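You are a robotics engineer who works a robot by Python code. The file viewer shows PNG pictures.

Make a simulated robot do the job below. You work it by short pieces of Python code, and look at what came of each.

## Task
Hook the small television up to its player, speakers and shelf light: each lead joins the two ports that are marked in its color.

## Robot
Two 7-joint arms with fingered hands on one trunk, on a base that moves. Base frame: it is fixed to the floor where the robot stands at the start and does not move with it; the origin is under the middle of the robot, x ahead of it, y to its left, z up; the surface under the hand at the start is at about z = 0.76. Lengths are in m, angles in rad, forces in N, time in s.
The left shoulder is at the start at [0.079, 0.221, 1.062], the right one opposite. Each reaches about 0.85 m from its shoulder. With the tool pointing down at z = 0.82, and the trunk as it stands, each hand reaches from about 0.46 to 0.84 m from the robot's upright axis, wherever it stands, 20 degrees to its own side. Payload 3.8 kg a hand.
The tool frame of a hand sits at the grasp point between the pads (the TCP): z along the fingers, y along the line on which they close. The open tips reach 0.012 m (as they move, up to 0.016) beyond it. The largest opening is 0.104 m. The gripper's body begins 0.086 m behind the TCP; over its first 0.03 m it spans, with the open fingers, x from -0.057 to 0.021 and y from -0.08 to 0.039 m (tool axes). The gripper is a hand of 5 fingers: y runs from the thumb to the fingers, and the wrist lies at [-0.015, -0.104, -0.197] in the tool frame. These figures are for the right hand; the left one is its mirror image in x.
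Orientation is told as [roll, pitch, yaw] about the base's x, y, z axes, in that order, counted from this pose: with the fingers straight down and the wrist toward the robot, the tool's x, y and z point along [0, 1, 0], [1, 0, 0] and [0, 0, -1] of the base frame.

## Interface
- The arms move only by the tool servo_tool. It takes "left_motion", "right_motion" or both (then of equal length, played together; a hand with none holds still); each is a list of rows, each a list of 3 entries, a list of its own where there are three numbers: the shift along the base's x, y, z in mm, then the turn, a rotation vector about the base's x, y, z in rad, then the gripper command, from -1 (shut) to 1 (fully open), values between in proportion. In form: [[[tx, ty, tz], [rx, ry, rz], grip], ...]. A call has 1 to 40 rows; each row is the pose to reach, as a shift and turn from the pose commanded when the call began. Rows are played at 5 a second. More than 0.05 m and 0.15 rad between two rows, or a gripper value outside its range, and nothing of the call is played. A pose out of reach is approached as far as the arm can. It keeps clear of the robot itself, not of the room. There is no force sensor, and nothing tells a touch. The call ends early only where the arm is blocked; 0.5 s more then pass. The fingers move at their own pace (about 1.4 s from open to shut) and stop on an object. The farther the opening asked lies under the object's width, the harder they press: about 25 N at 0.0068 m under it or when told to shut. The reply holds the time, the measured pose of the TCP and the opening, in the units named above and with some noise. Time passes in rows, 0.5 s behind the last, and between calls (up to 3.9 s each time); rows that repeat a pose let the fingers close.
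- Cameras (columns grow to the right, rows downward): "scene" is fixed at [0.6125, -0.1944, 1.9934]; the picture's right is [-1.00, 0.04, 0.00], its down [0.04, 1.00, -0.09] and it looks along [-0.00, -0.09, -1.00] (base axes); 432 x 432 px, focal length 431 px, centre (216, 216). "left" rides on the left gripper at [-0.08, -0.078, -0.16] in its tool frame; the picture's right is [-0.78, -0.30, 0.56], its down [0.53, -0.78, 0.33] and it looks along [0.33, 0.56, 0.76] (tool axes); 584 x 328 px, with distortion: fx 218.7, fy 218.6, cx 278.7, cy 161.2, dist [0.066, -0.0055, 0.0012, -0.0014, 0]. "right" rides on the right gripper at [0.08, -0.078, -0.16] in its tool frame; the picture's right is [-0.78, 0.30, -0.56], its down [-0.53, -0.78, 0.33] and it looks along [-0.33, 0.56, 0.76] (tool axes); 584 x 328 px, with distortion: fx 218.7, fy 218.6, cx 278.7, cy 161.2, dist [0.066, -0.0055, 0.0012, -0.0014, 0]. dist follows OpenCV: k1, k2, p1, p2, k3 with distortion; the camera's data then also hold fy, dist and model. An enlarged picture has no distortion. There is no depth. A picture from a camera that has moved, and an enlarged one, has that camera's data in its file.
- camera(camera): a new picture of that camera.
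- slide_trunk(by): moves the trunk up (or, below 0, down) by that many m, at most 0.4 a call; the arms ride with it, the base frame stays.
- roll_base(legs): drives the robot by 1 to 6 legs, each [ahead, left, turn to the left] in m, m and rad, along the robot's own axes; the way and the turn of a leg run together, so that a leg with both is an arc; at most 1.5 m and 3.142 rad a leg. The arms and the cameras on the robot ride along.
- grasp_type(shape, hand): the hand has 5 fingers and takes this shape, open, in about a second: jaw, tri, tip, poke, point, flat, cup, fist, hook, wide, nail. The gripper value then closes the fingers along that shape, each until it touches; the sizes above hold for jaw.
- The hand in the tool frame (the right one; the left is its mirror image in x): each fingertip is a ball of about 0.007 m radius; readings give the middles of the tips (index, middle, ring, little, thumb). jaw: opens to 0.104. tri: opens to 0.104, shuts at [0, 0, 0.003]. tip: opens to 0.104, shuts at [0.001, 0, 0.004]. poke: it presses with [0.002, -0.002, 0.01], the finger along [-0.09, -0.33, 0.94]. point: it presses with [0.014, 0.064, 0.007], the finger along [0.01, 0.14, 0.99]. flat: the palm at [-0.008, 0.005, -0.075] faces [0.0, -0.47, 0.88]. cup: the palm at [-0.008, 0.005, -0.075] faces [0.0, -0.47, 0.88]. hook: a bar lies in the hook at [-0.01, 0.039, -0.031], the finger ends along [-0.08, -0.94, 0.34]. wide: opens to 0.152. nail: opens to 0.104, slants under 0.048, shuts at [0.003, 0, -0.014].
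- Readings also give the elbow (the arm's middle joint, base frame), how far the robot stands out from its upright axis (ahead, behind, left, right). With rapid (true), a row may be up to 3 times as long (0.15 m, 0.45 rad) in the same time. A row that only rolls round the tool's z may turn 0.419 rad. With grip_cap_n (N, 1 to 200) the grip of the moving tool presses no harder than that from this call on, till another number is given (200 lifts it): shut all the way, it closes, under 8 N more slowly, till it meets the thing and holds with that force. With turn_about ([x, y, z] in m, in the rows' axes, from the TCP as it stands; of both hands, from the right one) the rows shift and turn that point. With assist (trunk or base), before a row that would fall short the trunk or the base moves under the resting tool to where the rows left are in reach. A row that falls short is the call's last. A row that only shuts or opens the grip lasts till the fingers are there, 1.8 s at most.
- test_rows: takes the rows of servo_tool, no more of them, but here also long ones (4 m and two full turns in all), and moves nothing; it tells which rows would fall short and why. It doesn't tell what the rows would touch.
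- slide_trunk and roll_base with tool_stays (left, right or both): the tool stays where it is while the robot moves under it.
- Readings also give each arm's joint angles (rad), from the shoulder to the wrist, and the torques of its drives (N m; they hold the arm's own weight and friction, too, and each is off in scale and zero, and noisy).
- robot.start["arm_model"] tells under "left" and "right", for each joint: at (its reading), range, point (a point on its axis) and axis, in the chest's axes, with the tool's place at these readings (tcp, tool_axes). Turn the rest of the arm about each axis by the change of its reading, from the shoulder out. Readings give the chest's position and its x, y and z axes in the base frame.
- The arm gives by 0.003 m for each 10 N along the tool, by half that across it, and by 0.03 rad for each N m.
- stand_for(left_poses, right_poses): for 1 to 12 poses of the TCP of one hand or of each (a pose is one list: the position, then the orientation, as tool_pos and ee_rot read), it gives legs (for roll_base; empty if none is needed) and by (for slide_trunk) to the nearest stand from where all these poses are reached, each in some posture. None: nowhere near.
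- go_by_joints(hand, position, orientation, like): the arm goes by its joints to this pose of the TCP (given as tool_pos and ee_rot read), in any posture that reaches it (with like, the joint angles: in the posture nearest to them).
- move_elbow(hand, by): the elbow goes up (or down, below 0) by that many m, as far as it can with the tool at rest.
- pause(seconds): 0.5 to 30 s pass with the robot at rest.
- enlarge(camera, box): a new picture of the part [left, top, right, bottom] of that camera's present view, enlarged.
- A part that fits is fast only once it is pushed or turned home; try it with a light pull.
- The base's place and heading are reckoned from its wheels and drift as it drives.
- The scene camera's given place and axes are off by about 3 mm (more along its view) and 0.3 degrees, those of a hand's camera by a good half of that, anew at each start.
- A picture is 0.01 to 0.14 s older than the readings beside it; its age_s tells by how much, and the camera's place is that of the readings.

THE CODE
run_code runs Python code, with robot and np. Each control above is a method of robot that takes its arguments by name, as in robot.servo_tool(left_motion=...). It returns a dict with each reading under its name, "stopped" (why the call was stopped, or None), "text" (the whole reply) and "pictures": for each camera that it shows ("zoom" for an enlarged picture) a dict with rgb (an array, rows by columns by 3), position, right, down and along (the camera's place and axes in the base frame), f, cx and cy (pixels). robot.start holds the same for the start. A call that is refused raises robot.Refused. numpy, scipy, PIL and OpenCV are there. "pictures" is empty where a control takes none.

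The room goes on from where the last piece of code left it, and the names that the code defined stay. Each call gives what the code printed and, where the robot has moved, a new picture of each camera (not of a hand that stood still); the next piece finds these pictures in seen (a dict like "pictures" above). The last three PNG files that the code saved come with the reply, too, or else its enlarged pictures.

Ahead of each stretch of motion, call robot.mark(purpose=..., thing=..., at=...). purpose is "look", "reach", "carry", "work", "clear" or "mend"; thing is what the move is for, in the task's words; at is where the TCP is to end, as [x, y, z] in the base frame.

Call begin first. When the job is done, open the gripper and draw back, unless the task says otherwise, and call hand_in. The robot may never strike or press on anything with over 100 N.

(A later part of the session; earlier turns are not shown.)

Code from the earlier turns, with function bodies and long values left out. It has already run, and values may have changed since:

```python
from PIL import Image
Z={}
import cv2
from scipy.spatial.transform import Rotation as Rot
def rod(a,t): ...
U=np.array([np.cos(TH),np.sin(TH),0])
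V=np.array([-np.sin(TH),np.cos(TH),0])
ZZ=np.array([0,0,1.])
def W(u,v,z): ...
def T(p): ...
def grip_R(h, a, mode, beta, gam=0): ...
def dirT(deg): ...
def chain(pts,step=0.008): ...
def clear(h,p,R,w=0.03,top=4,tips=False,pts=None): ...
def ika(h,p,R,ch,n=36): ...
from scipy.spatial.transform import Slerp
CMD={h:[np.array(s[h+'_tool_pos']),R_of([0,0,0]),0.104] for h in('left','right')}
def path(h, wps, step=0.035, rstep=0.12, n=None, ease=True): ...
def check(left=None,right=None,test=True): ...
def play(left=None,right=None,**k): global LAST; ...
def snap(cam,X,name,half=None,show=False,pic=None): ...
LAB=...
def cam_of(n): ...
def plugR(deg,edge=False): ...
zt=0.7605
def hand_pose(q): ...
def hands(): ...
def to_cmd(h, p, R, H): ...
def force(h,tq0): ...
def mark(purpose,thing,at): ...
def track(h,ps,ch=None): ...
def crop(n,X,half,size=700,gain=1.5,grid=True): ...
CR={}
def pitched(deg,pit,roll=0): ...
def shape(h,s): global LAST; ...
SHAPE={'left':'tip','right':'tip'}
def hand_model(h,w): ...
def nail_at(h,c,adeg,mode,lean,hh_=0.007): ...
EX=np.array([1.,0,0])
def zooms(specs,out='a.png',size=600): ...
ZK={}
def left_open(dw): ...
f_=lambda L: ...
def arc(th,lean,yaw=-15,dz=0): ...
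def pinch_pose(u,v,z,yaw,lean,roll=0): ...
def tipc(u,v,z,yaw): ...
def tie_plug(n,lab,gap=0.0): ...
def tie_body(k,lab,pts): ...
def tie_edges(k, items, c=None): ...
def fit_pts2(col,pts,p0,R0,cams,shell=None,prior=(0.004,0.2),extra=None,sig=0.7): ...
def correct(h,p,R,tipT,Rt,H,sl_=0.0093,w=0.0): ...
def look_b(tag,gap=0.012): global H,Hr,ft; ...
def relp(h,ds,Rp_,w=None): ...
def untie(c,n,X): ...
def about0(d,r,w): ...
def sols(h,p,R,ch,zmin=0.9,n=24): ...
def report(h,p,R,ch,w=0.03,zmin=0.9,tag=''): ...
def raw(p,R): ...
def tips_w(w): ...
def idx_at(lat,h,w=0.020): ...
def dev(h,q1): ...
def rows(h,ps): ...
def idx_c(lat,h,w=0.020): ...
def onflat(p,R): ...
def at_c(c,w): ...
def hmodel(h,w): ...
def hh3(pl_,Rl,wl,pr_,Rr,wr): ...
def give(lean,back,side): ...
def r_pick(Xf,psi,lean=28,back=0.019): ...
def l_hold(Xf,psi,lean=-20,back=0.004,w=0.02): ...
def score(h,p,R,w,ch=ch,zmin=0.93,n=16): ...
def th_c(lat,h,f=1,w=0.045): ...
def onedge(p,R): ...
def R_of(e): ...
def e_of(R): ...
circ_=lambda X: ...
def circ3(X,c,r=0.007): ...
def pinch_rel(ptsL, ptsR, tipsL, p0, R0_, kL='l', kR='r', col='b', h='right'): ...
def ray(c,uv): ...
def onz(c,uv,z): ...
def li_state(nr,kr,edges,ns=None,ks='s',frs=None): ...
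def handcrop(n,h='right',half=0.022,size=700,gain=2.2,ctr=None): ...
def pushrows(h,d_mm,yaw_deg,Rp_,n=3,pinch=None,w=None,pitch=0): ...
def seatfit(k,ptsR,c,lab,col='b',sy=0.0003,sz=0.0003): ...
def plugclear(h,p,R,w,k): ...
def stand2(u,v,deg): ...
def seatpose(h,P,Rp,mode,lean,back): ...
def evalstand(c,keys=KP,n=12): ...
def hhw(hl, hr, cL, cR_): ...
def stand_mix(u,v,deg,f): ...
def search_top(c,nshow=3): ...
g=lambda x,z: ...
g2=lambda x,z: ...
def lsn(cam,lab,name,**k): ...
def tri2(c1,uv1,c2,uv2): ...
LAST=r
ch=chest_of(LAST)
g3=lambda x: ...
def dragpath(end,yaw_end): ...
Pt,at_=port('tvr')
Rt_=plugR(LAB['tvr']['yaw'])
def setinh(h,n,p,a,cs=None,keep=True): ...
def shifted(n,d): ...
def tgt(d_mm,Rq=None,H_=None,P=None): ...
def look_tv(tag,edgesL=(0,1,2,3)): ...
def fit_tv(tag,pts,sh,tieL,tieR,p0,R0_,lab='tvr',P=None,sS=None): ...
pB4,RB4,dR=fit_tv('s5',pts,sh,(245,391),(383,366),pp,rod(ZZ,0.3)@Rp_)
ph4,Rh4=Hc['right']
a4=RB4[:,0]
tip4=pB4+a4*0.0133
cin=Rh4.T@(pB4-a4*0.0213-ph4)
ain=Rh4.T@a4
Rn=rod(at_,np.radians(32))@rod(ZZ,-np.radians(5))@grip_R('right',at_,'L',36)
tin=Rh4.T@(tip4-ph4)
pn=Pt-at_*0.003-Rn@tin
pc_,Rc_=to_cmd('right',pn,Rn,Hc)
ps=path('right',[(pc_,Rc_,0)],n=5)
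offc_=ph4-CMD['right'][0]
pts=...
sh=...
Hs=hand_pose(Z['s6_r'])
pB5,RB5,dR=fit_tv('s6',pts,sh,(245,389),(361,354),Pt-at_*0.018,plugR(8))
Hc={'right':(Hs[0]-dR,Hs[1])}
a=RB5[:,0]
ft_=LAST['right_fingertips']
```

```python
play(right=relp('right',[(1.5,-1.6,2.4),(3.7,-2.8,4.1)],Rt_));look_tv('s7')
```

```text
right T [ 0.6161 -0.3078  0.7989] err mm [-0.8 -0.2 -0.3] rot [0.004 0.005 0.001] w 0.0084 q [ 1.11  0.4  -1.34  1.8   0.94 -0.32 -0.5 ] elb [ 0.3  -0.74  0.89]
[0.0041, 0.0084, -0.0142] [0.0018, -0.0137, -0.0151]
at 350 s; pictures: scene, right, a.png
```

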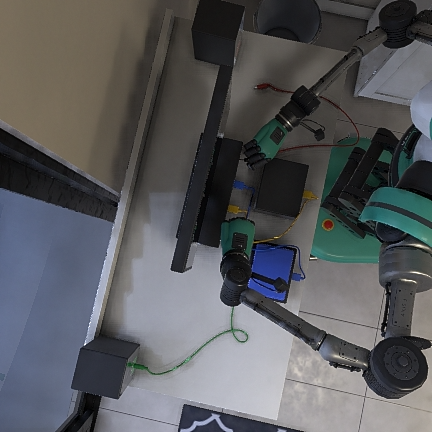

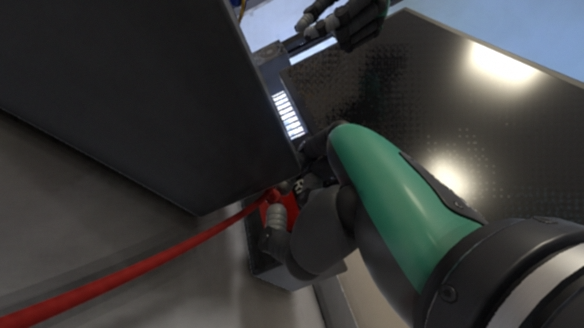

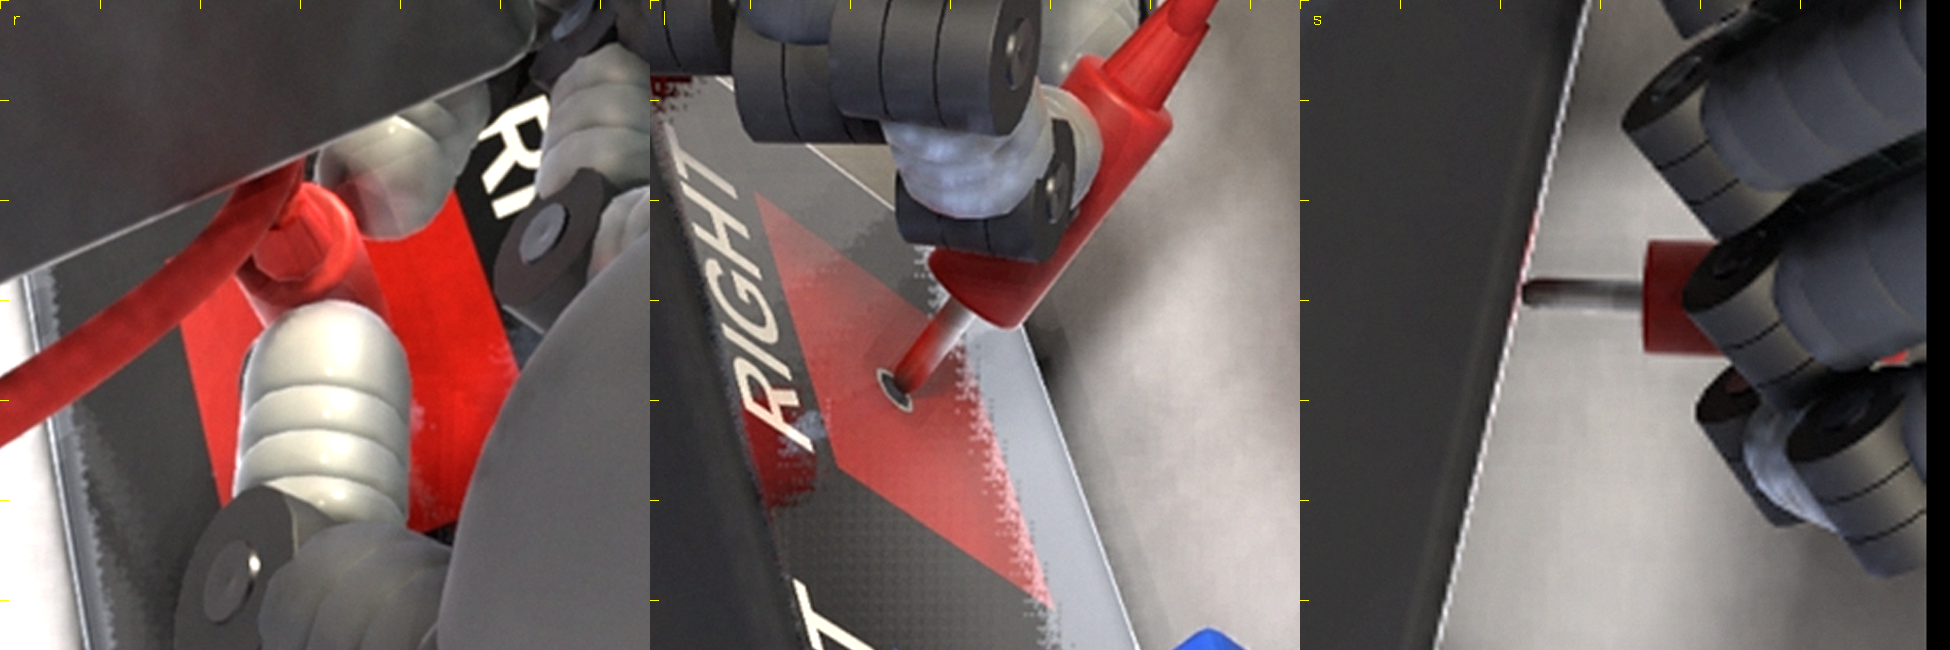

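```python
pts={'r':[(310,184),(345,205),(368,255),(388,315),(243,283),(262,325)],'l':[(280,260),(320,308),(362,328),(392,288),(450,215),(522,122),(425,70),(440,55)],'s':[(347,246),(380,241),(347,348),(390,353),(344,295)]}
sh={'l':[(243,382),(248,393),(262,391),(295,298),(323,320),(258,352)],'s':[(223,291),(240,277),(240,308),(330,280),(330,309)]}
Hs=hand_pose(Z['s7_r']);pB6,RB6,dR=fit_tv('s7',pts,sh,(245,389),[('tvr',0,(460,200)),('tvr',0,(515,365)),('tvr',2,(183,335)),('tvr',2,(220,500)),('tvr',1,(425,529))],Pt-at_*0.014,RB5)
Hc={'right':(Hs[0]-dR,Hs[1])}
```

```text
l tie px [ 1. -1.]
r tie px [ 0.34 -8.12] [ 0.4 -1.3 -0.6 -0.4 -0.1]
res [-0.2  0.6  0.6 -1.  -0.8  2.1  1.   1.1  1.6 -1.5 -1.1 -0.1 -0.9 -0.4 -1.8 -0.3 -1.9  0.4 -2.9  1.6  3.2  2.2  1.1  0.3 -0.5 -1.7  1.8  0.6 -0.6 -1.5] sd [0.07 0.08 0.12] [10.4  0.4  0.4]
tip-port [-0.34 -1.07 -1.1 ] front [-13.3   -3.38   0.77] yaw 10.1 pitch -8.0
at 350 s; pictures: b.png
```

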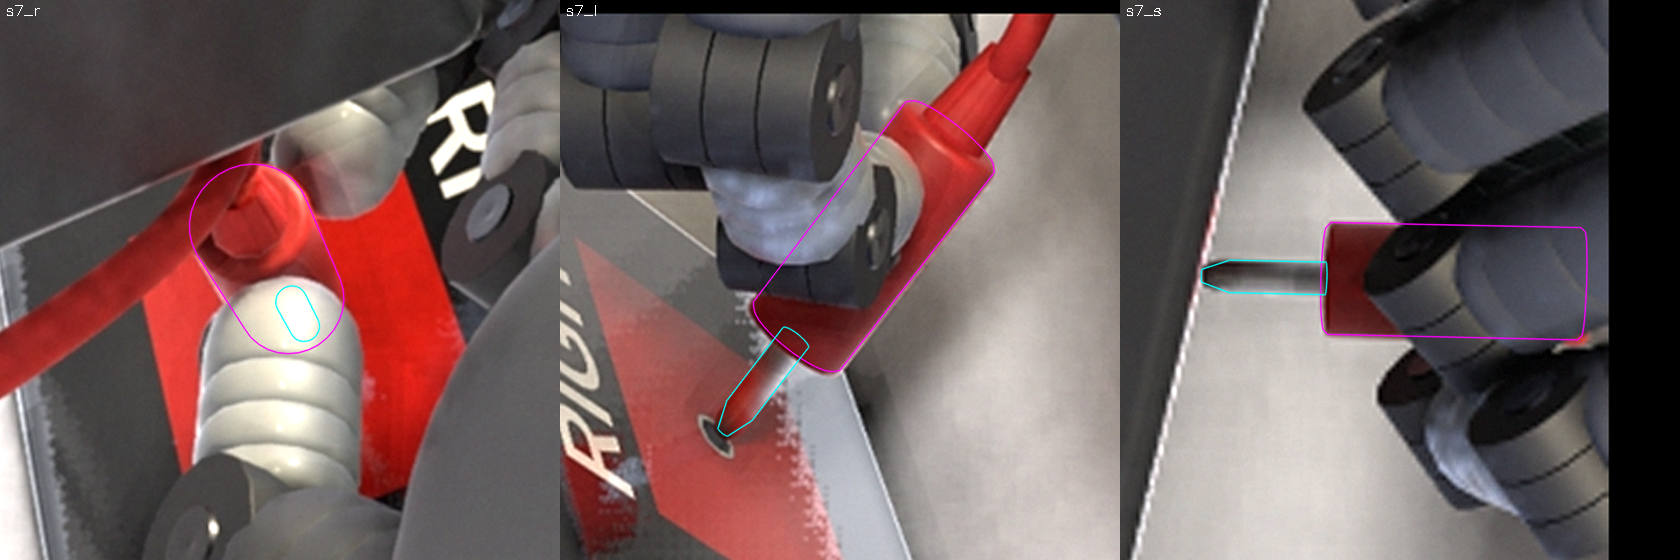

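```python
tqR=np.array(LAST['right_joint torques'])
play(right=relp('right',[(0,1.0,1.0),(2.0,1.2,1.0),(3.8,1.8,0.6)],Rt_));print(force('right',tqR)[0]);look_tv('s8')
```

```text
right T [ 0.6194 -0.3069  0.8004] err mm [-1.4 -1.   0.6] rot [ 0.002  0.008 -0.002] w 0.005 q [ 1.12  0.39 -1.34  1.78  0.95 -0.32 -0.5 ] elb [ 0.31 -0.74  0.89]
[ 2.4  2.2 -0.8]
[0.0035, 0.007, -0.0148] [0.0022, -0.0101, -0.016]
at 351 s; pictures: scene, right, a.png
```

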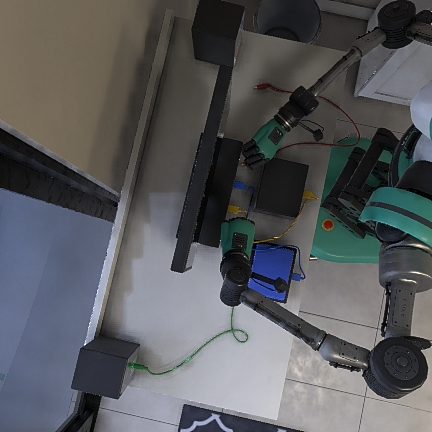

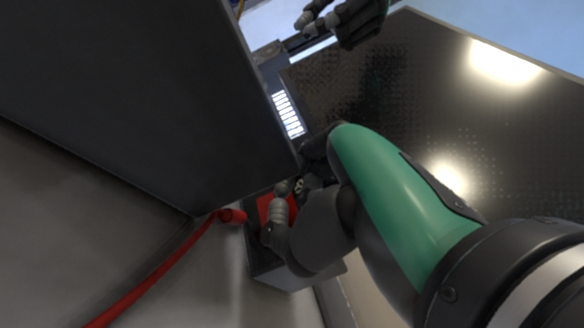

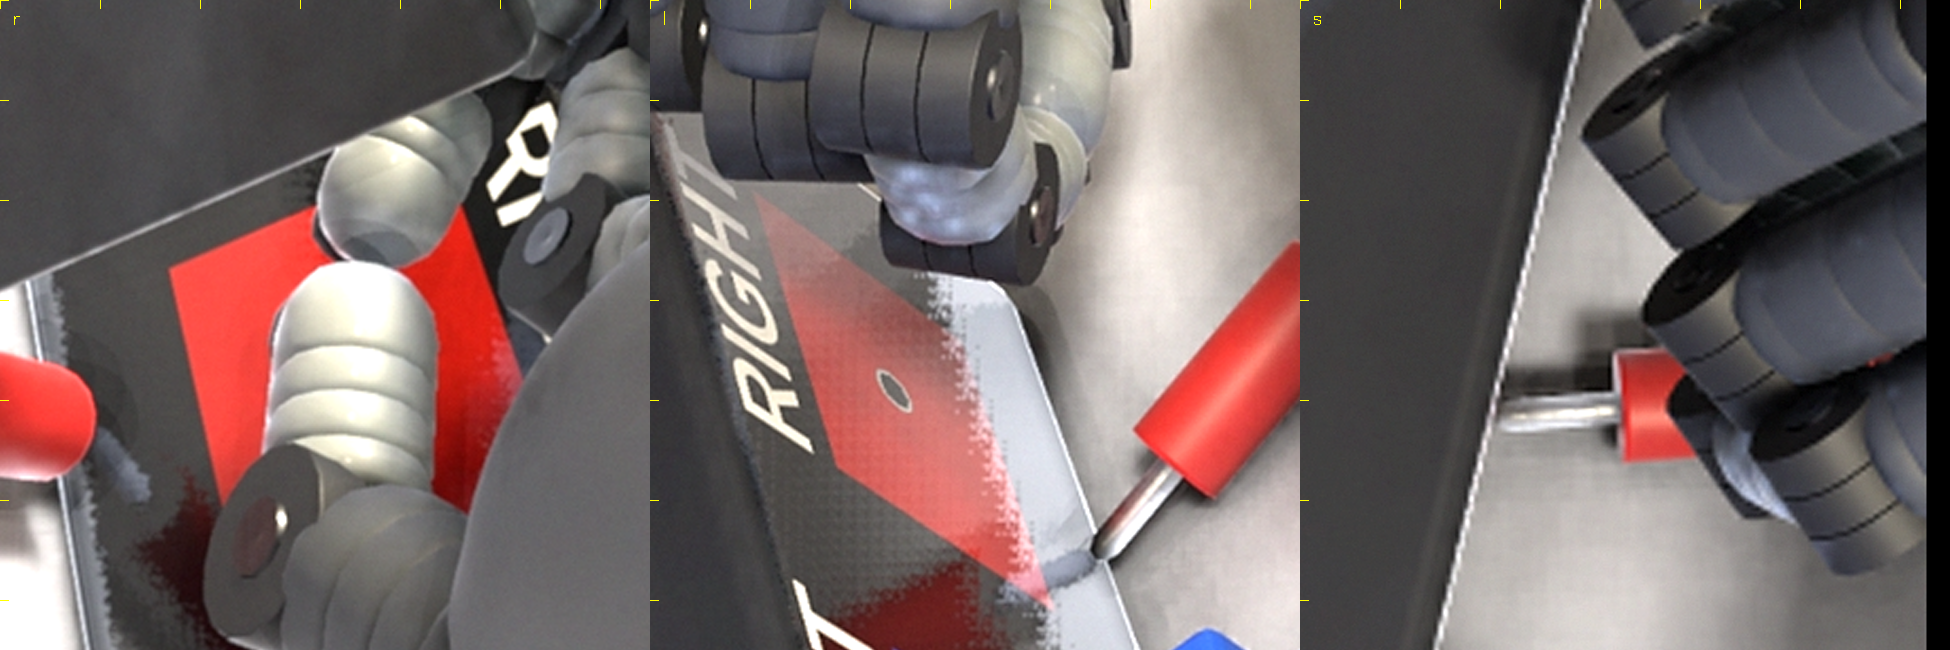

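```python
Xq=W(0.52,-0.42,zt);snap('scene',Xq,'t0_s',half=75);snap('left',W(0.58,-0.35,zt),'t0_l',half=60)
zooms({'s':('t0_s',Xq,0.2,1.6),'l':('t0_l',W(0.58,-0.35,zt),0.09,2.0)},size=850)
for ro in(30,40,50):
  for lean in(9,15):
    Rq=pitched(LAB['tvr']['yaw'],0,ro);s=''
    for so in(0.02,0):
        p,R=seatpose('right',Pt-at_*so,Rq,'I',lean,0.018);s+=' | '+f_(clear('right',p,R,0.011,3))
    S=sorted(ika('right',p,R,ch,24),key=lambda x:-x[0])[:1]
    print(ro,lean,s,[(round(x[0],2),np.round(x[1],1),np.round(T(x[2]),2)) for x in S])
```

```text
30 9  | -14:player/little 16:screen/cam 18:table/index | -4:player/little -4:screen/cam 8:tvbase/thumb [(np.float64(0.21), array([ 1.6, -0.2, -1.5,  1.3, -1.9,  1.6, -0.3]), array([ 0.41, -0.59,  1.01]))]
30 15  | -17:player/little 18:table/index 27:bplug/thumb | -6:player/little 8:tvbase/itip 13:screen/cam [(np.float64(0.23), array([ 1.6, -0.2, -1.6,  1.3, -2. ,  1.6, -0.2]), array([ 0.41, -0.6 ,  1.02]))]
40 9  | -10:player/little 14:table/index 16:screen/cam | -4:screen/cam -2:player/little 8:tvbase/thumb [(np.float64(0.32), array([ 1.6, -0.1, -1.5,  1.4, -1.9,  1.5, -0.3]), array([ 0.4 , -0.62,  1.01]))]
40 15  | -13:player/little 14:table/index 28:tvbase/itip | -6:player/little 8:tvbase/itip 14:screen/cam [(np.float64(0.34), array([ 1.6, -0.1, -1.6,  1.4, -1.9,  1.4, -0.2]), array([ 0.4 , -0.63,  1.01]))]
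50 9  | -8:player/ring 8:table/index 17:screen/cam | -3:screen/cam -1:player/little 8:table/index [(np.float64(0.43), array([ 1.6,  0. , -1.5,  1.4, -1.8,  1.3, -0.3]), array([ 0.4 , -0.66,  1.  ]))]
50 15  | -10:player/ring 8:table/index 28:tvbase/itip | -5:player/little 8:table/index 8:tvbase/itip [(np.float64(0.45), array([ 1.6,  0. , -1.6,  1.5, -1.9,  1.3, -0.2]), array([ 0.39, -0.66,  1.01]))]
at 351 s; pictures: a.png
```

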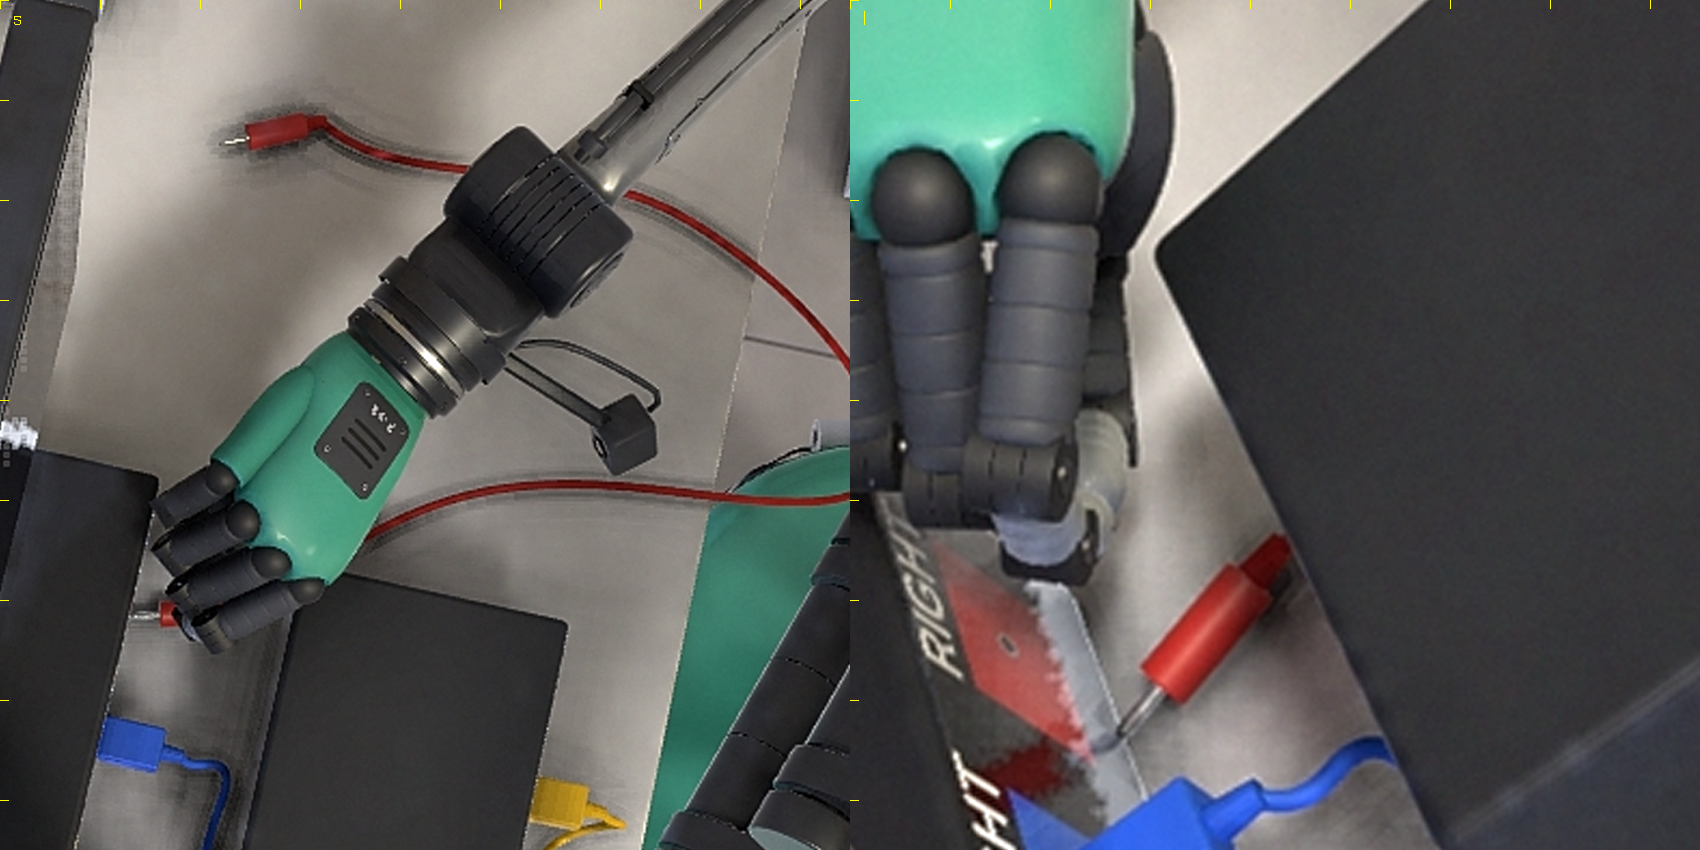

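```python
cS=cam_of('t0_s');g3=lambda x:onz(cS,CR['s'][1](*x),zt+0.002)
Cs=[g3(x) for x in[(375,533),(420,510),(460,496),(500,488),(560,485),(620,488)]];print([np.round(T(x)[:2],4).tolist() for x in Cs])
Cp=Cs[2];t_=T(Cs[1]-Cs[3]);yc=np.degrees(np.arctan2(t_[1],t_[0]));print(yc)
snap('right',W(0.585,-0.315,zt+0.005),'t0_r',half=50);zooms({'r':('t0_r',W(0.585,-0.315,zt+0.005),0.03,2.0)},size=700)
SHAPE['right']='tip'
Rg=grip_R('right',dirT(yc-5),'L',10);pg=Cp-ZZ*0.002+ZZ*0.009-Rg@[0,-0.0005,0.0035]
for dz in(0,0.05):print(f_(clear('right',pg+ZZ*dz,Rg,0.016,3)))
SHAPE['right']='nail'
p0_,R0_,_=CMD['right'];pS=pg+ZZ*0.075-V*0.04;S2=Slerp([0,1],Rot.from_matrix([R0_,Rg]))
ps=path('right',[(p0_-V*0.03-U*0.003+ZZ*0.002,R0_,0.012),(p0_-V*0.095-U*0.012+ZZ*0.012,S2(0.08).as_matrix(),0.02),(W(0.55,-0.43,0.83),S2(0.5).as_matrix(),0.04),(pS,Rg,0.05)],step=0.025,rstep=0.11)
print([f_(clear('right',p,R,w,1)) for p,R,w in ps]);_=track('right',ps)
SHAPE['right']='tip';print('open at the stop',f_(clear('right',pS,Rg,0.104,2,tips=True)));SHAPE['right']='nail'
```

```text
[[0.5329, -0.3637], [0.5144, -0.3788], [0.4974, -0.3892], [0.4797, -0.3968], [0.4525, -0.4039], [0.4247, -0.4083]]
27.41840091591717
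12:table/index 29:player/ring 103:tvbase/little
34:player/index 62:table/index 112:tvbase/little
['10:tvbase/ring', '13:tvbase/ring', '18:tvbase/index', '21:tvbase/index', '33:tvbase/index', '41:table/thumb', '49:table/thumb', '57:table/thumb', '61:player/index', '62:player/index', '62:player/index', '61:player/index', '59:player/index', '57:player/index']
right track: unreachable [] min margin 0.06 max jump 0.38 min clear (10, 'tvbase', 'ring') end elbow [ 0.32 -0.7   1.25] q [ 2.57  0.22 -2.43  1.92  0.06  0.67  1.18]
open at the stop 45:player/itip 75:table/itip
at 351 s; pictures: a.png
```

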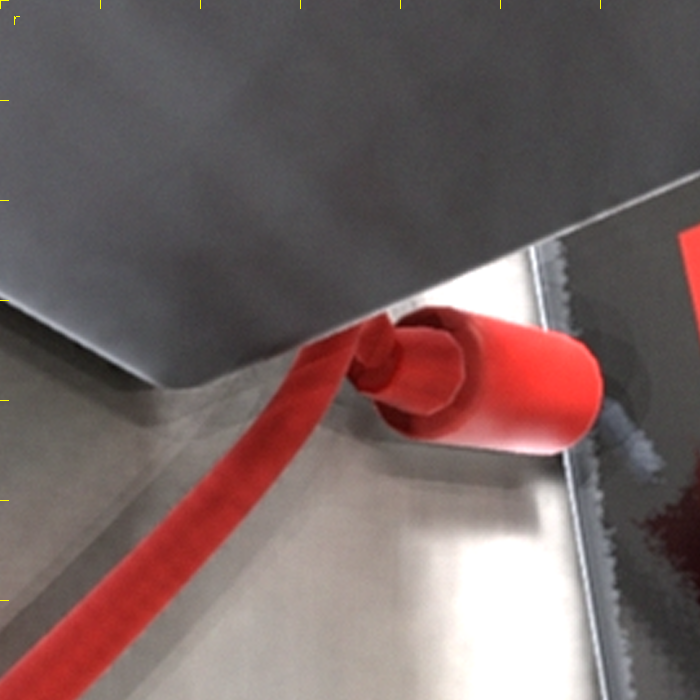

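```python
X=Pt-at_*0.02+ZZ*0.025
snap('scene',X,'t1_s',half=20);snap('left',X,'t1_l',half=32)
Hs=hand_pose(Z['s8_r']);ph=Hs[0]-dR;Rh=Hs[1]
A,nm=hand_model('right',0.003);Xs=A[:,:3]@Rh.T+ph
ims=[]
for n in('t1_s','t1_l'):
    c=cam_of(n);im,bk,fw=crop(n,X,0.05,size=850,gain=2.2);im=im.copy();CR[n]=(im,bk,fw);ZK[n]=n
    for x,a_,k in zip(Xs,A,nm):
        cl={'ring':(255,255,0),'little':(0,255,255),'mid':(255,0,255),'itip':(0,255,0),'ttip':(0,255,0)}.get(k)
        if cl:cv2.polylines(im,[np.round(fw(circ3(x,c,a_[3]))*8).astype(np.int32)],True,cl,1,cv2.LINE_AA,3)
    ims.append(im)
Image.fromarray(np.concatenate(ims,1)).save('a.png');print(LAST['right_fingertips']);print(f_(clear('right',ph,Rh,0.003,4)))
```

```text
[[0.0035, 0.007, -0.0148], [-0.0091, -0.003, -0.0547], [-0.0251, -0.0059, -0.0611], [-0.0351, -0.0074, -0.066], [0.0022, -0.0101, -0.016]]
10:tvbase/ring 14:player/thumb 26:table/thumb 41:bplug/index
at 351 s; pictures: a.png
```

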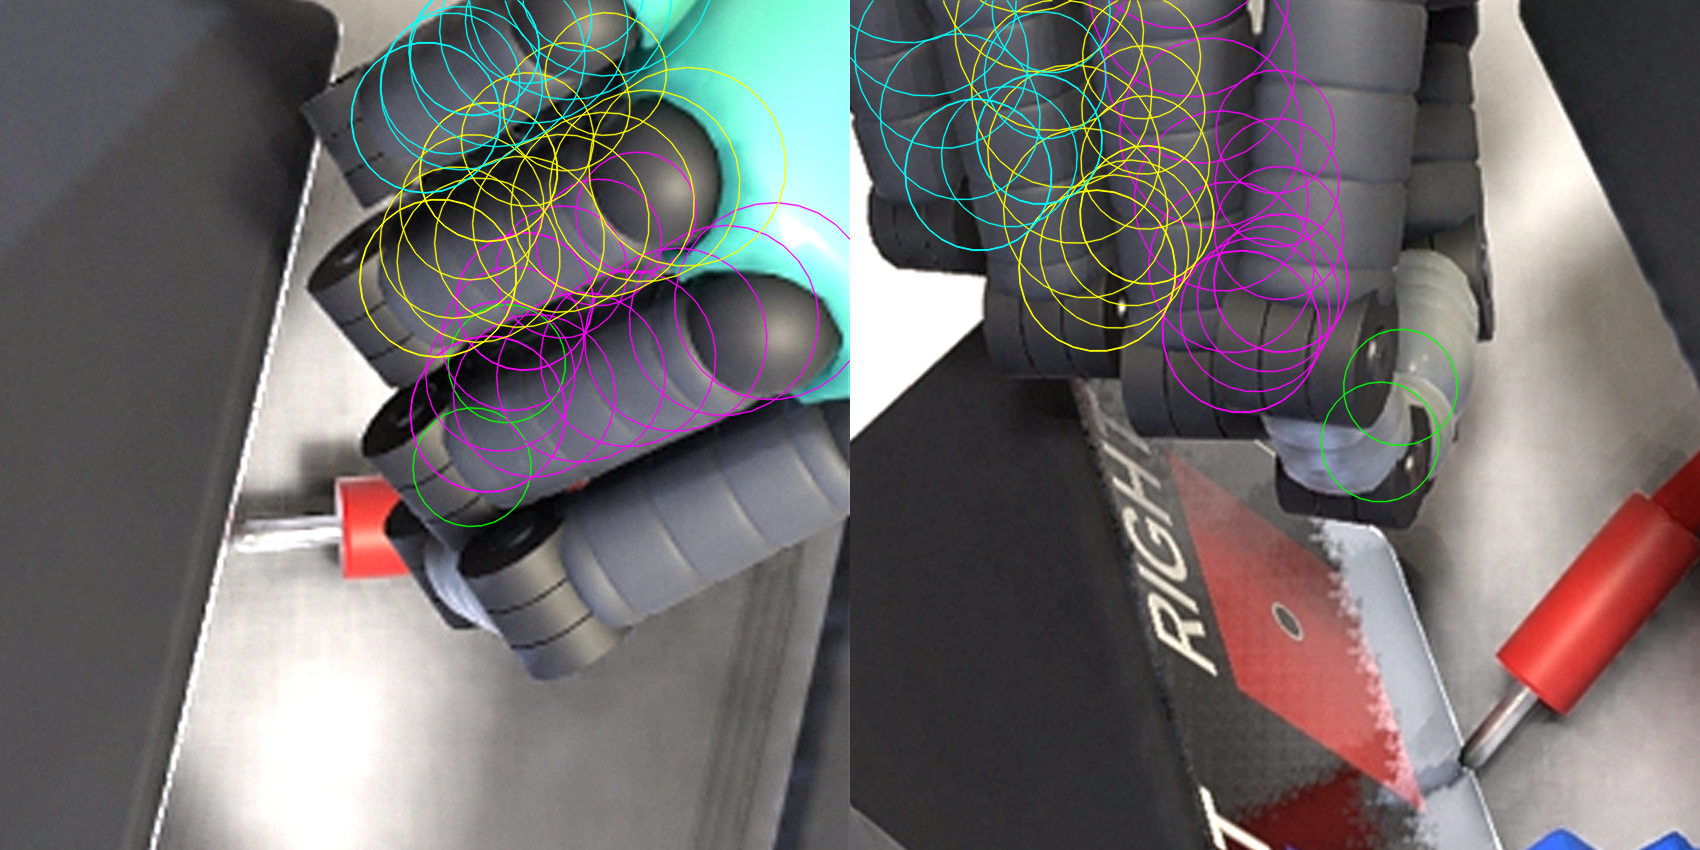

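```python
cS=cam_of('t1_s');cL=cam_of('t1_l')
for k,(s_,l_) in{'mid':((418,455),(335,370)),'ring':((368,295),(200,312)),'little':((362,122),(80,205)),'index':((528,590),(440,352))}.items():
    X=tri2(cS,CR['t1_s'][1](*s_),cL,CR['t1_l'][1](*l_));print(k,np.round(1000*Rh.T@(X-ph),1),np.round(CR['t1_s'][2](X)[0]),np.round(CR['t1_l'][2](X)[0]),np.round(T(X),4))
```

```text
mid [-13.8  31.1 -29. ] [427. 453.] [330. 379.] [ 0.6172 -0.2984  0.8439]
ring [-31.1  23.3 -34.3] [375. 293.] [197. 318.] [ 0.627  -0.3137  0.8514]
little [-46.4  15.2 -45.3] [368. 120.] [ 77. 211.] [ 0.6318 -0.3306  0.8619]
index [  2.1  42.9 -34.9] [531. 589.] [438. 355.] [ 0.6023 -0.2845  0.847 ]
at 351 s; pictures: none, as the robot has not moved
```

```python
_hm_prev=hand_model
def hand_model(h,w):
    A,names=_hm_prev(h,w)
    if SHAPE[h]!='nail':return A,names
    keep=[i for i,n in enumerate(names) if n not in('mid','ring','little')];S={}
    S['mid']=chain([(-0.008,0.029,-0.078,.011),(-0.0125,0.030,-0.029,.009),(-0.011,0.008,-0.034,.008),(-0.009,-0.003,-0.054,.007)])
    S['ring']=chain([(-0.026,0.025,-0.08,.011),(-0.030,0.023,-0.034,.009),(-0.027,0.003,-0.040,.008),(-0.025,-0.006,-0.061,.007)])
    S['little']=chain([(-0.044,0.014,-0.082,.011),(-0.0455,0.015,-0.045,.0085),(-0.040,-0.001,-0.049,.0075),(-0.035,-0.0075,-0.066,.007)])
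    n2=sum([[k]*len(v) for k,v in S.items()],[]);B=np.array(sum(S.values(),[]))
    if h=='left':B[:,0]*=-1
    return np.r_[A[keep],B],[names[i] for i in keep]+n2
SHAPE['right']='nail';cin0=np.array([0.0045,-0.0025,-0.012])
def tvpose(depth,yy,ro,lean=26,back=0.0215,pit=0):
    Rq=pitched(LAB['tvr']['yaw']+yy,pit,ro);R=Rq@grip_R('right',EX,'L',lean);return Pt+at_*depth-Rq[:,0]*(0.0133+back)-R@cin0,R
for ro in(10,18,26):
    print('roll',ro,[f_(clear('right',*tvpose(d_,yy,ro),0.011,1)) for d_,yy in((-0.008,22),(0,22),(0.003,14),(0.005,5),(0.008,0))])
for yy in(40,55,70,85):
    p,R=nail_at('right',W(0.51,-0.397,0),yy,'L',26);report('right',p,R,ch,0.024,tag='pick yaw %d'%yy)
SHAPE['right']='tip'
for i,f in((0,0.3),(0,0.6),(1,0)):
    C_=Cs[i]*(1-f)+Cs[i+1]*f
    for yy in(35,25,15):
        R=grip_R('right',dirT(yy),'L',8);print(np.round(T(C_),3),yy,f_(clear('right',C_+ZZ*0.007-R@[0,0,0.0035],R,0.015,2)[:2]))
SHAPE['right']='nail'
```

```text
roll 10 ['-7:player/index', '-1:player/index', '3:tvbase/ring', '-1:tvbase/ring', '-5:tvbase/ring']
roll 18 ['-4:player/index', '3:player/index', '3:tvbase/ring', '0:tvbase/ring', '-3:tvbase/ring']
roll 26 ['0:player/index', '2:tvbase/ring', '1:tvbase/ring', '0:tvbase/ring', '-2:tvbase/ring']
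pick yaw 40 0.55 [ 1.88  0.43 -1.99  1.8   2.31 -0.69 -1.88] [ 0.35 -0.76  1.07] 0:table/thumb 31:player/index 103:tvbase/little
pick yaw 55 0.5 [ 1.81  0.37 -1.92  1.66  2.36 -0.95 -2.12] [ 0.36 -0.75  1.05] 0:table/thumb 32:player/little 102:screen/wrist
pick yaw 70 0.51 [ 1.76  0.28 -1.86  1.51  2.35 -1.2  -2.31] [ 0.37 -0.73  1.04] 0:table/thumb 32:player/little 70:screen/wrist
pick yaw 85 0.51 [ 1.72  0.18 -1.81  1.37  2.3  -1.43 -2.49] [ 0.39 -0.7   1.03] 0:table/thumb 34:player/little 40:screen/wrist
[ 0.527 -0.368  0.762] 35 6:player/little 12:table/index
[ 0.527 -0.368  0.762] 25 7:player/ring 12:table/index
[ 0.527 -0.368  0.762] 15 7:player/index 12:table/index
[ 0.522 -0.373  0.762] 35 10:player/little 12:table/index
[ 0.522 -0.373  0.762] 25 12:player/ring 12:table/index
[ 0.522 -0.373  0.762] 15 12:player/index 12:table/index
[ 0.514 -0.379  0.762] 35 12:table/index 16:player/little
[ 0.514 -0.379  0.762] 25 12:table/index 18:player/ring
[ 0.514 -0.379  0.762] 15 12:table/index 18:player/index
at 351 s; pictures: none, as the robot has not moved
```

```python
out=[]
for lean in(22,26,30):
  for yy in(12,16,20,24):
    for ro in(18,26,34,42):
        c=[clear('right',*tvpose(d_,yy,ro,lean),0.011,1)[0] for d_ in(-0.0035,0.002)];c2=clear('right',*tvpose(0.007,0,ro,lean),0.011,1)[0]
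        out.append((min(c[0][0],c[1][0]),lean,yy,ro,f_(c),f_([c2])))
for x in sorted(out,key=lambda x:-x[0])[:16]:print(x)
```

```text
(4, 30, 12, 26, '4:player/index 5:tvbase/ring', '1:tvbase/ring')
(3, 26, 12, 18, '3:player/index 3:tvbase/ring', '-3:tvbase/ring')
(3, 26, 12, 26, '6:player/index 3:tvbase/ring', '-1:tvbase/ring')
(3, 30, 12, 34, '6:tvbase/little 3:tvbase/little', '1:tvbase/ring')
(3, 30, 16, 26, '3:player/index 5:tvbase/ring', '1:tvbase/ring')
(3, 30, 16, 34, '5:tvbase/little 3:tvbase/little', '1:tvbase/ring')
(2, 26, 16, 18, '2:player/index 4:tvbase/ring', '-3:tvbase/ring')
(2, 26, 16, 26, '5:player/index 2:tvbase/ring', '-1:tvbase/ring')
(2, 30, 20, 26, '2:player/index 3:tvbase/ring', '1:tvbase/ring')
(2, 30, 24, 26, '2:player/index 2:tvbase/ring', '1:tvbase/ring')
(1, 22, 12, 18, '5:player/index 1:tvbase/ring', '-5:tvbase/ring')
(1, 22, 16, 18, '4:player/index 1:tvbase/ring', '-5:tvbase/ring')
(1, 26, 12, 34, '3:tvbase/little 1:tvbase/little', '-2:tvbase/ring')
(1, 26, 20, 18, '1:player/index 3:tvbase/ring', '-3:tvbase/ring')
(1, 26, 20, 26, '4:player/index 1:tvbase/ring', '-1:tvbase/ring')
(1, 30, 20, 34, '3:tvbase/little 1:tvbase/ring', '1:tvbase/ring')
at 351 s; pictures: none, as the robot has not moved
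```

```python
Cp=Cs[0]*0.35+Cs[1]*0.65;yc=36
Rg=grip_R('right',dirT(28),'L',8);pg=Cp-ZZ*0.002+ZZ*0.009-Rg@[0,-0.0005,0.0035]
p0_,R0_,_=CMD['right'];pS=pg+ZZ*0.06-V*0.05
Rm_=grip_R('right',dirT(0),'L',24,5)
ps=path('right',[(p0_-V*0.03-U*0.003+ZZ*0.002,R0_,0.012),(p0_-V*0.085-U*0.012+ZZ*0.010,Slerp([0,1],Rot.from_matrix([R0_,Rm_]))(0.3).as_matrix(),0.02),(W(0.565,-0.425,0.825),Rm_,0.04),(pS,Rg,0.06)],step=0.025,rstep=0.12)
print([f_(clear('right',p,R,w,1)) for p,R,w in ps]);_=track('right',ps);check(right=ps)
SHAPE['right']='tip';print('open at the stop',f_(clear('right',pS,Rg,0.104,2,tips=True)));SHAPE['right']='nail'
```

```text
['9:tvbase/ring', '11:tvbase/ring', '15:tvbase/mid', '21:tvbase/index', '31:tvbase/index', '37:player/index', '41:player/index', '41:player/index', '43:player/index', '45:player/index', '46:player/index', '46:player/index', '45:player/index', '43:player/index']
right track: unreachable [] min margin 0.53 max jump 0.15 min clear (9, 'tvbase', 'ring') end elbow [ 0.34 -0.77  1.01] q [ 1.6   0.46 -1.43  1.74  1.94 -1.27 -1.24]
right 14 rows; min clear ((9, 'tvbase', 'ring'), 0)
every row is in reach
right fingertips at the last pose, as now bent (base frame): [[0.393, -0.537, 0.847], [0.402, -0.545, 0.886], [0.418, -0.544, 0.896], [0.428, -0.543, 0.903], [0.397, -0.551, 0.849]]
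open at the stop 41:player/itip 60:table/itip
at 351 s; pictures: scene
```

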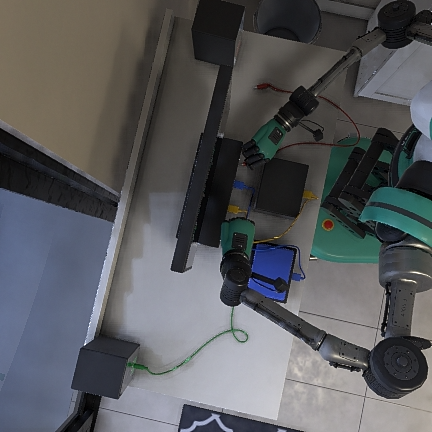

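```python
mark('mend','red lead plug that slipped, by its cord',pg)
play(right=ps,grip_cap_n=200);shape('right','tip');SHAPE['right']='tip'
snap('right',Cp,'t2_r',half=50)
H=hands();print(np.round(1000*T(H['right'][0]-CMD['right'][0]),1))
im,bk,fw=crop('t2_r',Cp,0.06,size=700,gain=1.8);im=im.copy();cv2.polylines(im,[np.round(fw(np.array(Cs))*8).astype(np.int32)],False,(255,255,0),1,cv2.LINE_AA,3);Image.fromarray(im).save('a.png')
```

```text
right T [ 0.5193 -0.4228  0.8347] err mm [-0.9  0.5  1.7] rot [-0.003 -0.    -0.002] w 0.0602 q [ 1.66  0.47 -1.49  1.75  1.99 -1.23 -1.24] elb [ 0.35 -0.77  1.02]
shape tip None 0.0996
[-2.9 -1.4  2.2]
at 355 s; pictures: scene, right, a.png
```

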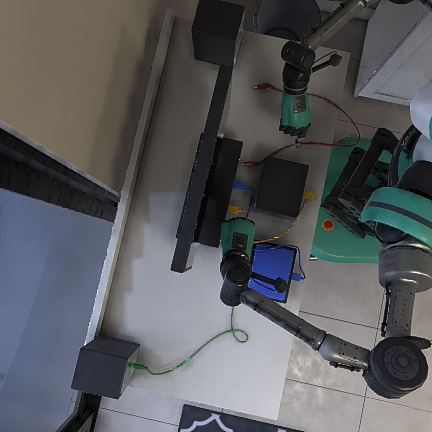

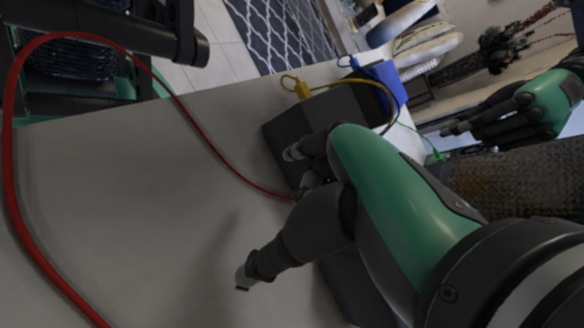

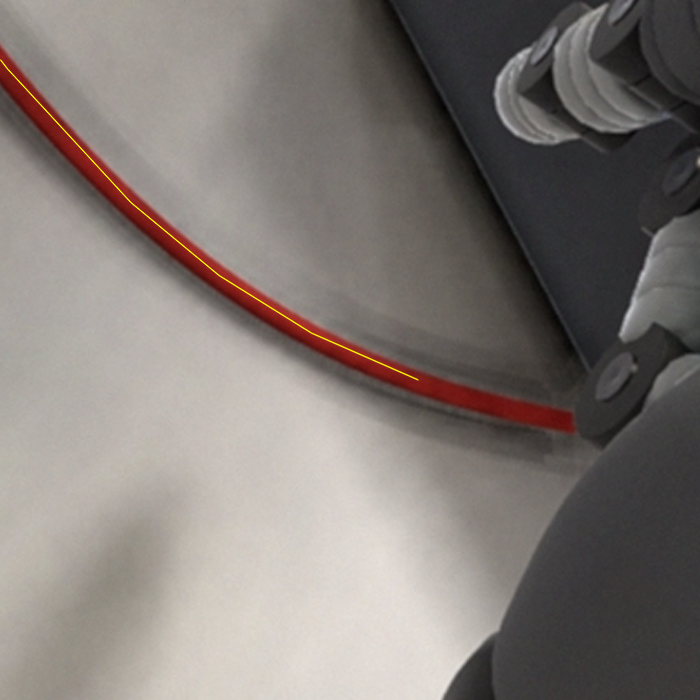

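```python
ps=path('right',[(pg+ZZ*0.032-V*0.022,Rg,0.018),(pg+ZZ*0.01-V*0.001,Rg,0.016),(pg,Rg,0.016)],step=0.012)
ps=[(p,R,[0.06,0.035,0.02][i] if i<3 else min(w,0.017)) for i,(p,R,w) in enumerate(ps)]
print([clear('right',p,R,max(w,0.104-0.016*(i+1)),2)[0][0] for i,(p,R,w) in enumerate(ps)])
play(right=ps)
snap('right',Cp,'t3_r',half=40)
H=hands();ft_=LAST['right_fingertips'];ci=H['right'][0]+H['right'][1]@ft_[0];ct=H['right'][0]+H['right'][1]@ft_[4]
Rq=plugR(yc);print(np.round(1000*Rq.T@(ci-Cp+ZZ*0.002),1),np.round(1000*Rq.T@(ct-Cp+ZZ*0.002),1))
c=cam_of('t3_r');im,bk,fw=crop('t3_r',Cp,0.035,size=700,gain=1.8);im=im.copy()
for X,cl in((circ3(ci,c),(0,255,255)),(circ3(ct,c),(0,255,255)),(np.array(Cs),(255,255,0))):cv2.polylines(im,[np.round(fw(X)*8).astype(np.int32)],False,cl,1,cv2.LINE_AA,3)
Image.fromarray(im).save('a.png')
```

```text
[42, 42, 41, 39, 32, 23, 16, 13, 12]
right T [ 0.5181 -0.374   0.7731] err mm [-2.1 -0.7  0.1] rot [-0.005 -0.001 -0.005] w 0.0161 q [ 1.58  0.33 -1.57  1.67  1.88 -1.11 -1.23] elb [ 0.37 -0.74  1.  ]
[ 0.8 14.9 10. ] [ -4.5 -16.5  11.7]
at 358 s; pictures: scene, right, a.png
```

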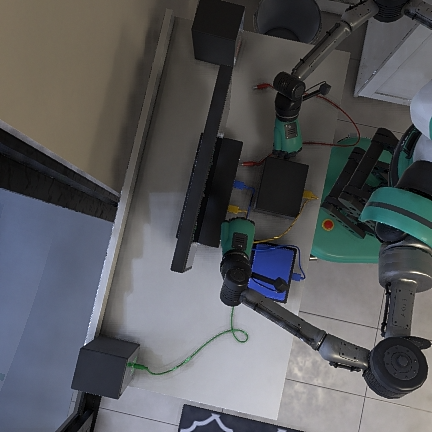

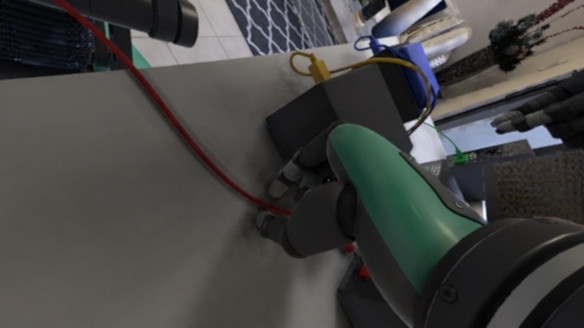

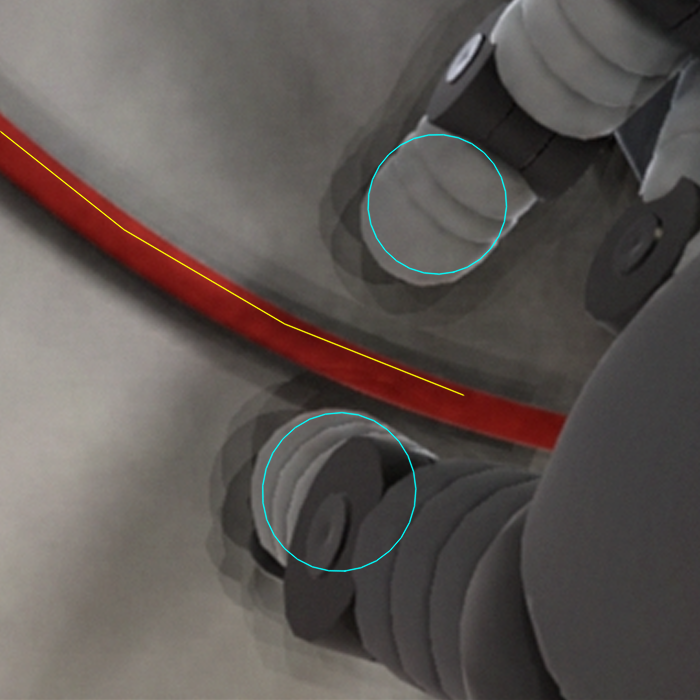

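```python
tqR=np.array(LAST['right_joint torques'])
play(right=relp('right',[(0,-0.5,-2.8)],Rq,w=0.014)+relp('right',[(0,-0.5,-5.2)],Rq,w=0.008)+relp('right',[(0,-0.5,-5.2)]*2,Rq,w=0.0),grip_cap_n=200)
print(force('right',tqR)[0],LAST['right_fingertips'][0],LAST['right_fingertips'][4])
p0_,R0_,_=CMD['right'];z0=p0_[2]
ps=path('right',[(W(0.488,-0.425,z0),rod(ZZ,np.radians(10))@R0_,0),(W(0.452,-0.497,z0-0.0005),rod(ZZ,np.radians(17))@R0_,0)],step=0.016)
_=track('right',ps)
if LAST['right_fingertips'][0][1]-LAST['right_fingertips'][4][1]<0.012:
    play(right=ps)
Xq=W(0.52,-0.44,zt);snap('scene',Xq,'t4_s',half=75);snap('left',W(0.52,-0.39,zt),'t4_l',half=40)
zooms({'s':('t4_s',Xq,0.2,1.6),'l':('t4_l',W(0.52,-0.39,zt),0.09,2.0)},size=850)
```

```text
right T [ 0.5182 -0.3753  0.77  ] err mm [-2.3 -1.6  2.2] rot [-0.003 -0.    -0.005] w 0.0053 q [ 1.57  0.33 -1.57  1.66  1.88 -1.11 -1.23] elb [ 0.36 -0.74  1.  ]
[ 1.5  0.3 -4.8] [0.0024, 0.0021, 0.0006] [-0.003, -0.0009, -0.0009]
right track: unreachable [] min margin 0.62 max jump 0.05 min clear (6, 'table', 'index') end elbow [ 0.29 -0.81  0.99] q [ 1.52  0.69 -1.53  1.89  1.96 -1.35 -1.62]
right T [ 0.4493 -0.4986  0.7688] err mm [-2.7 -1.6  1.5] rot [0.001 0.    0.   ] w 0.0 q [ 1.55  0.7  -1.55  1.9   1.98 -1.33 -1.63] elb [ 0.29 -0.82  1.  ]
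at 362 s; pictures: scene, right, a.png
```

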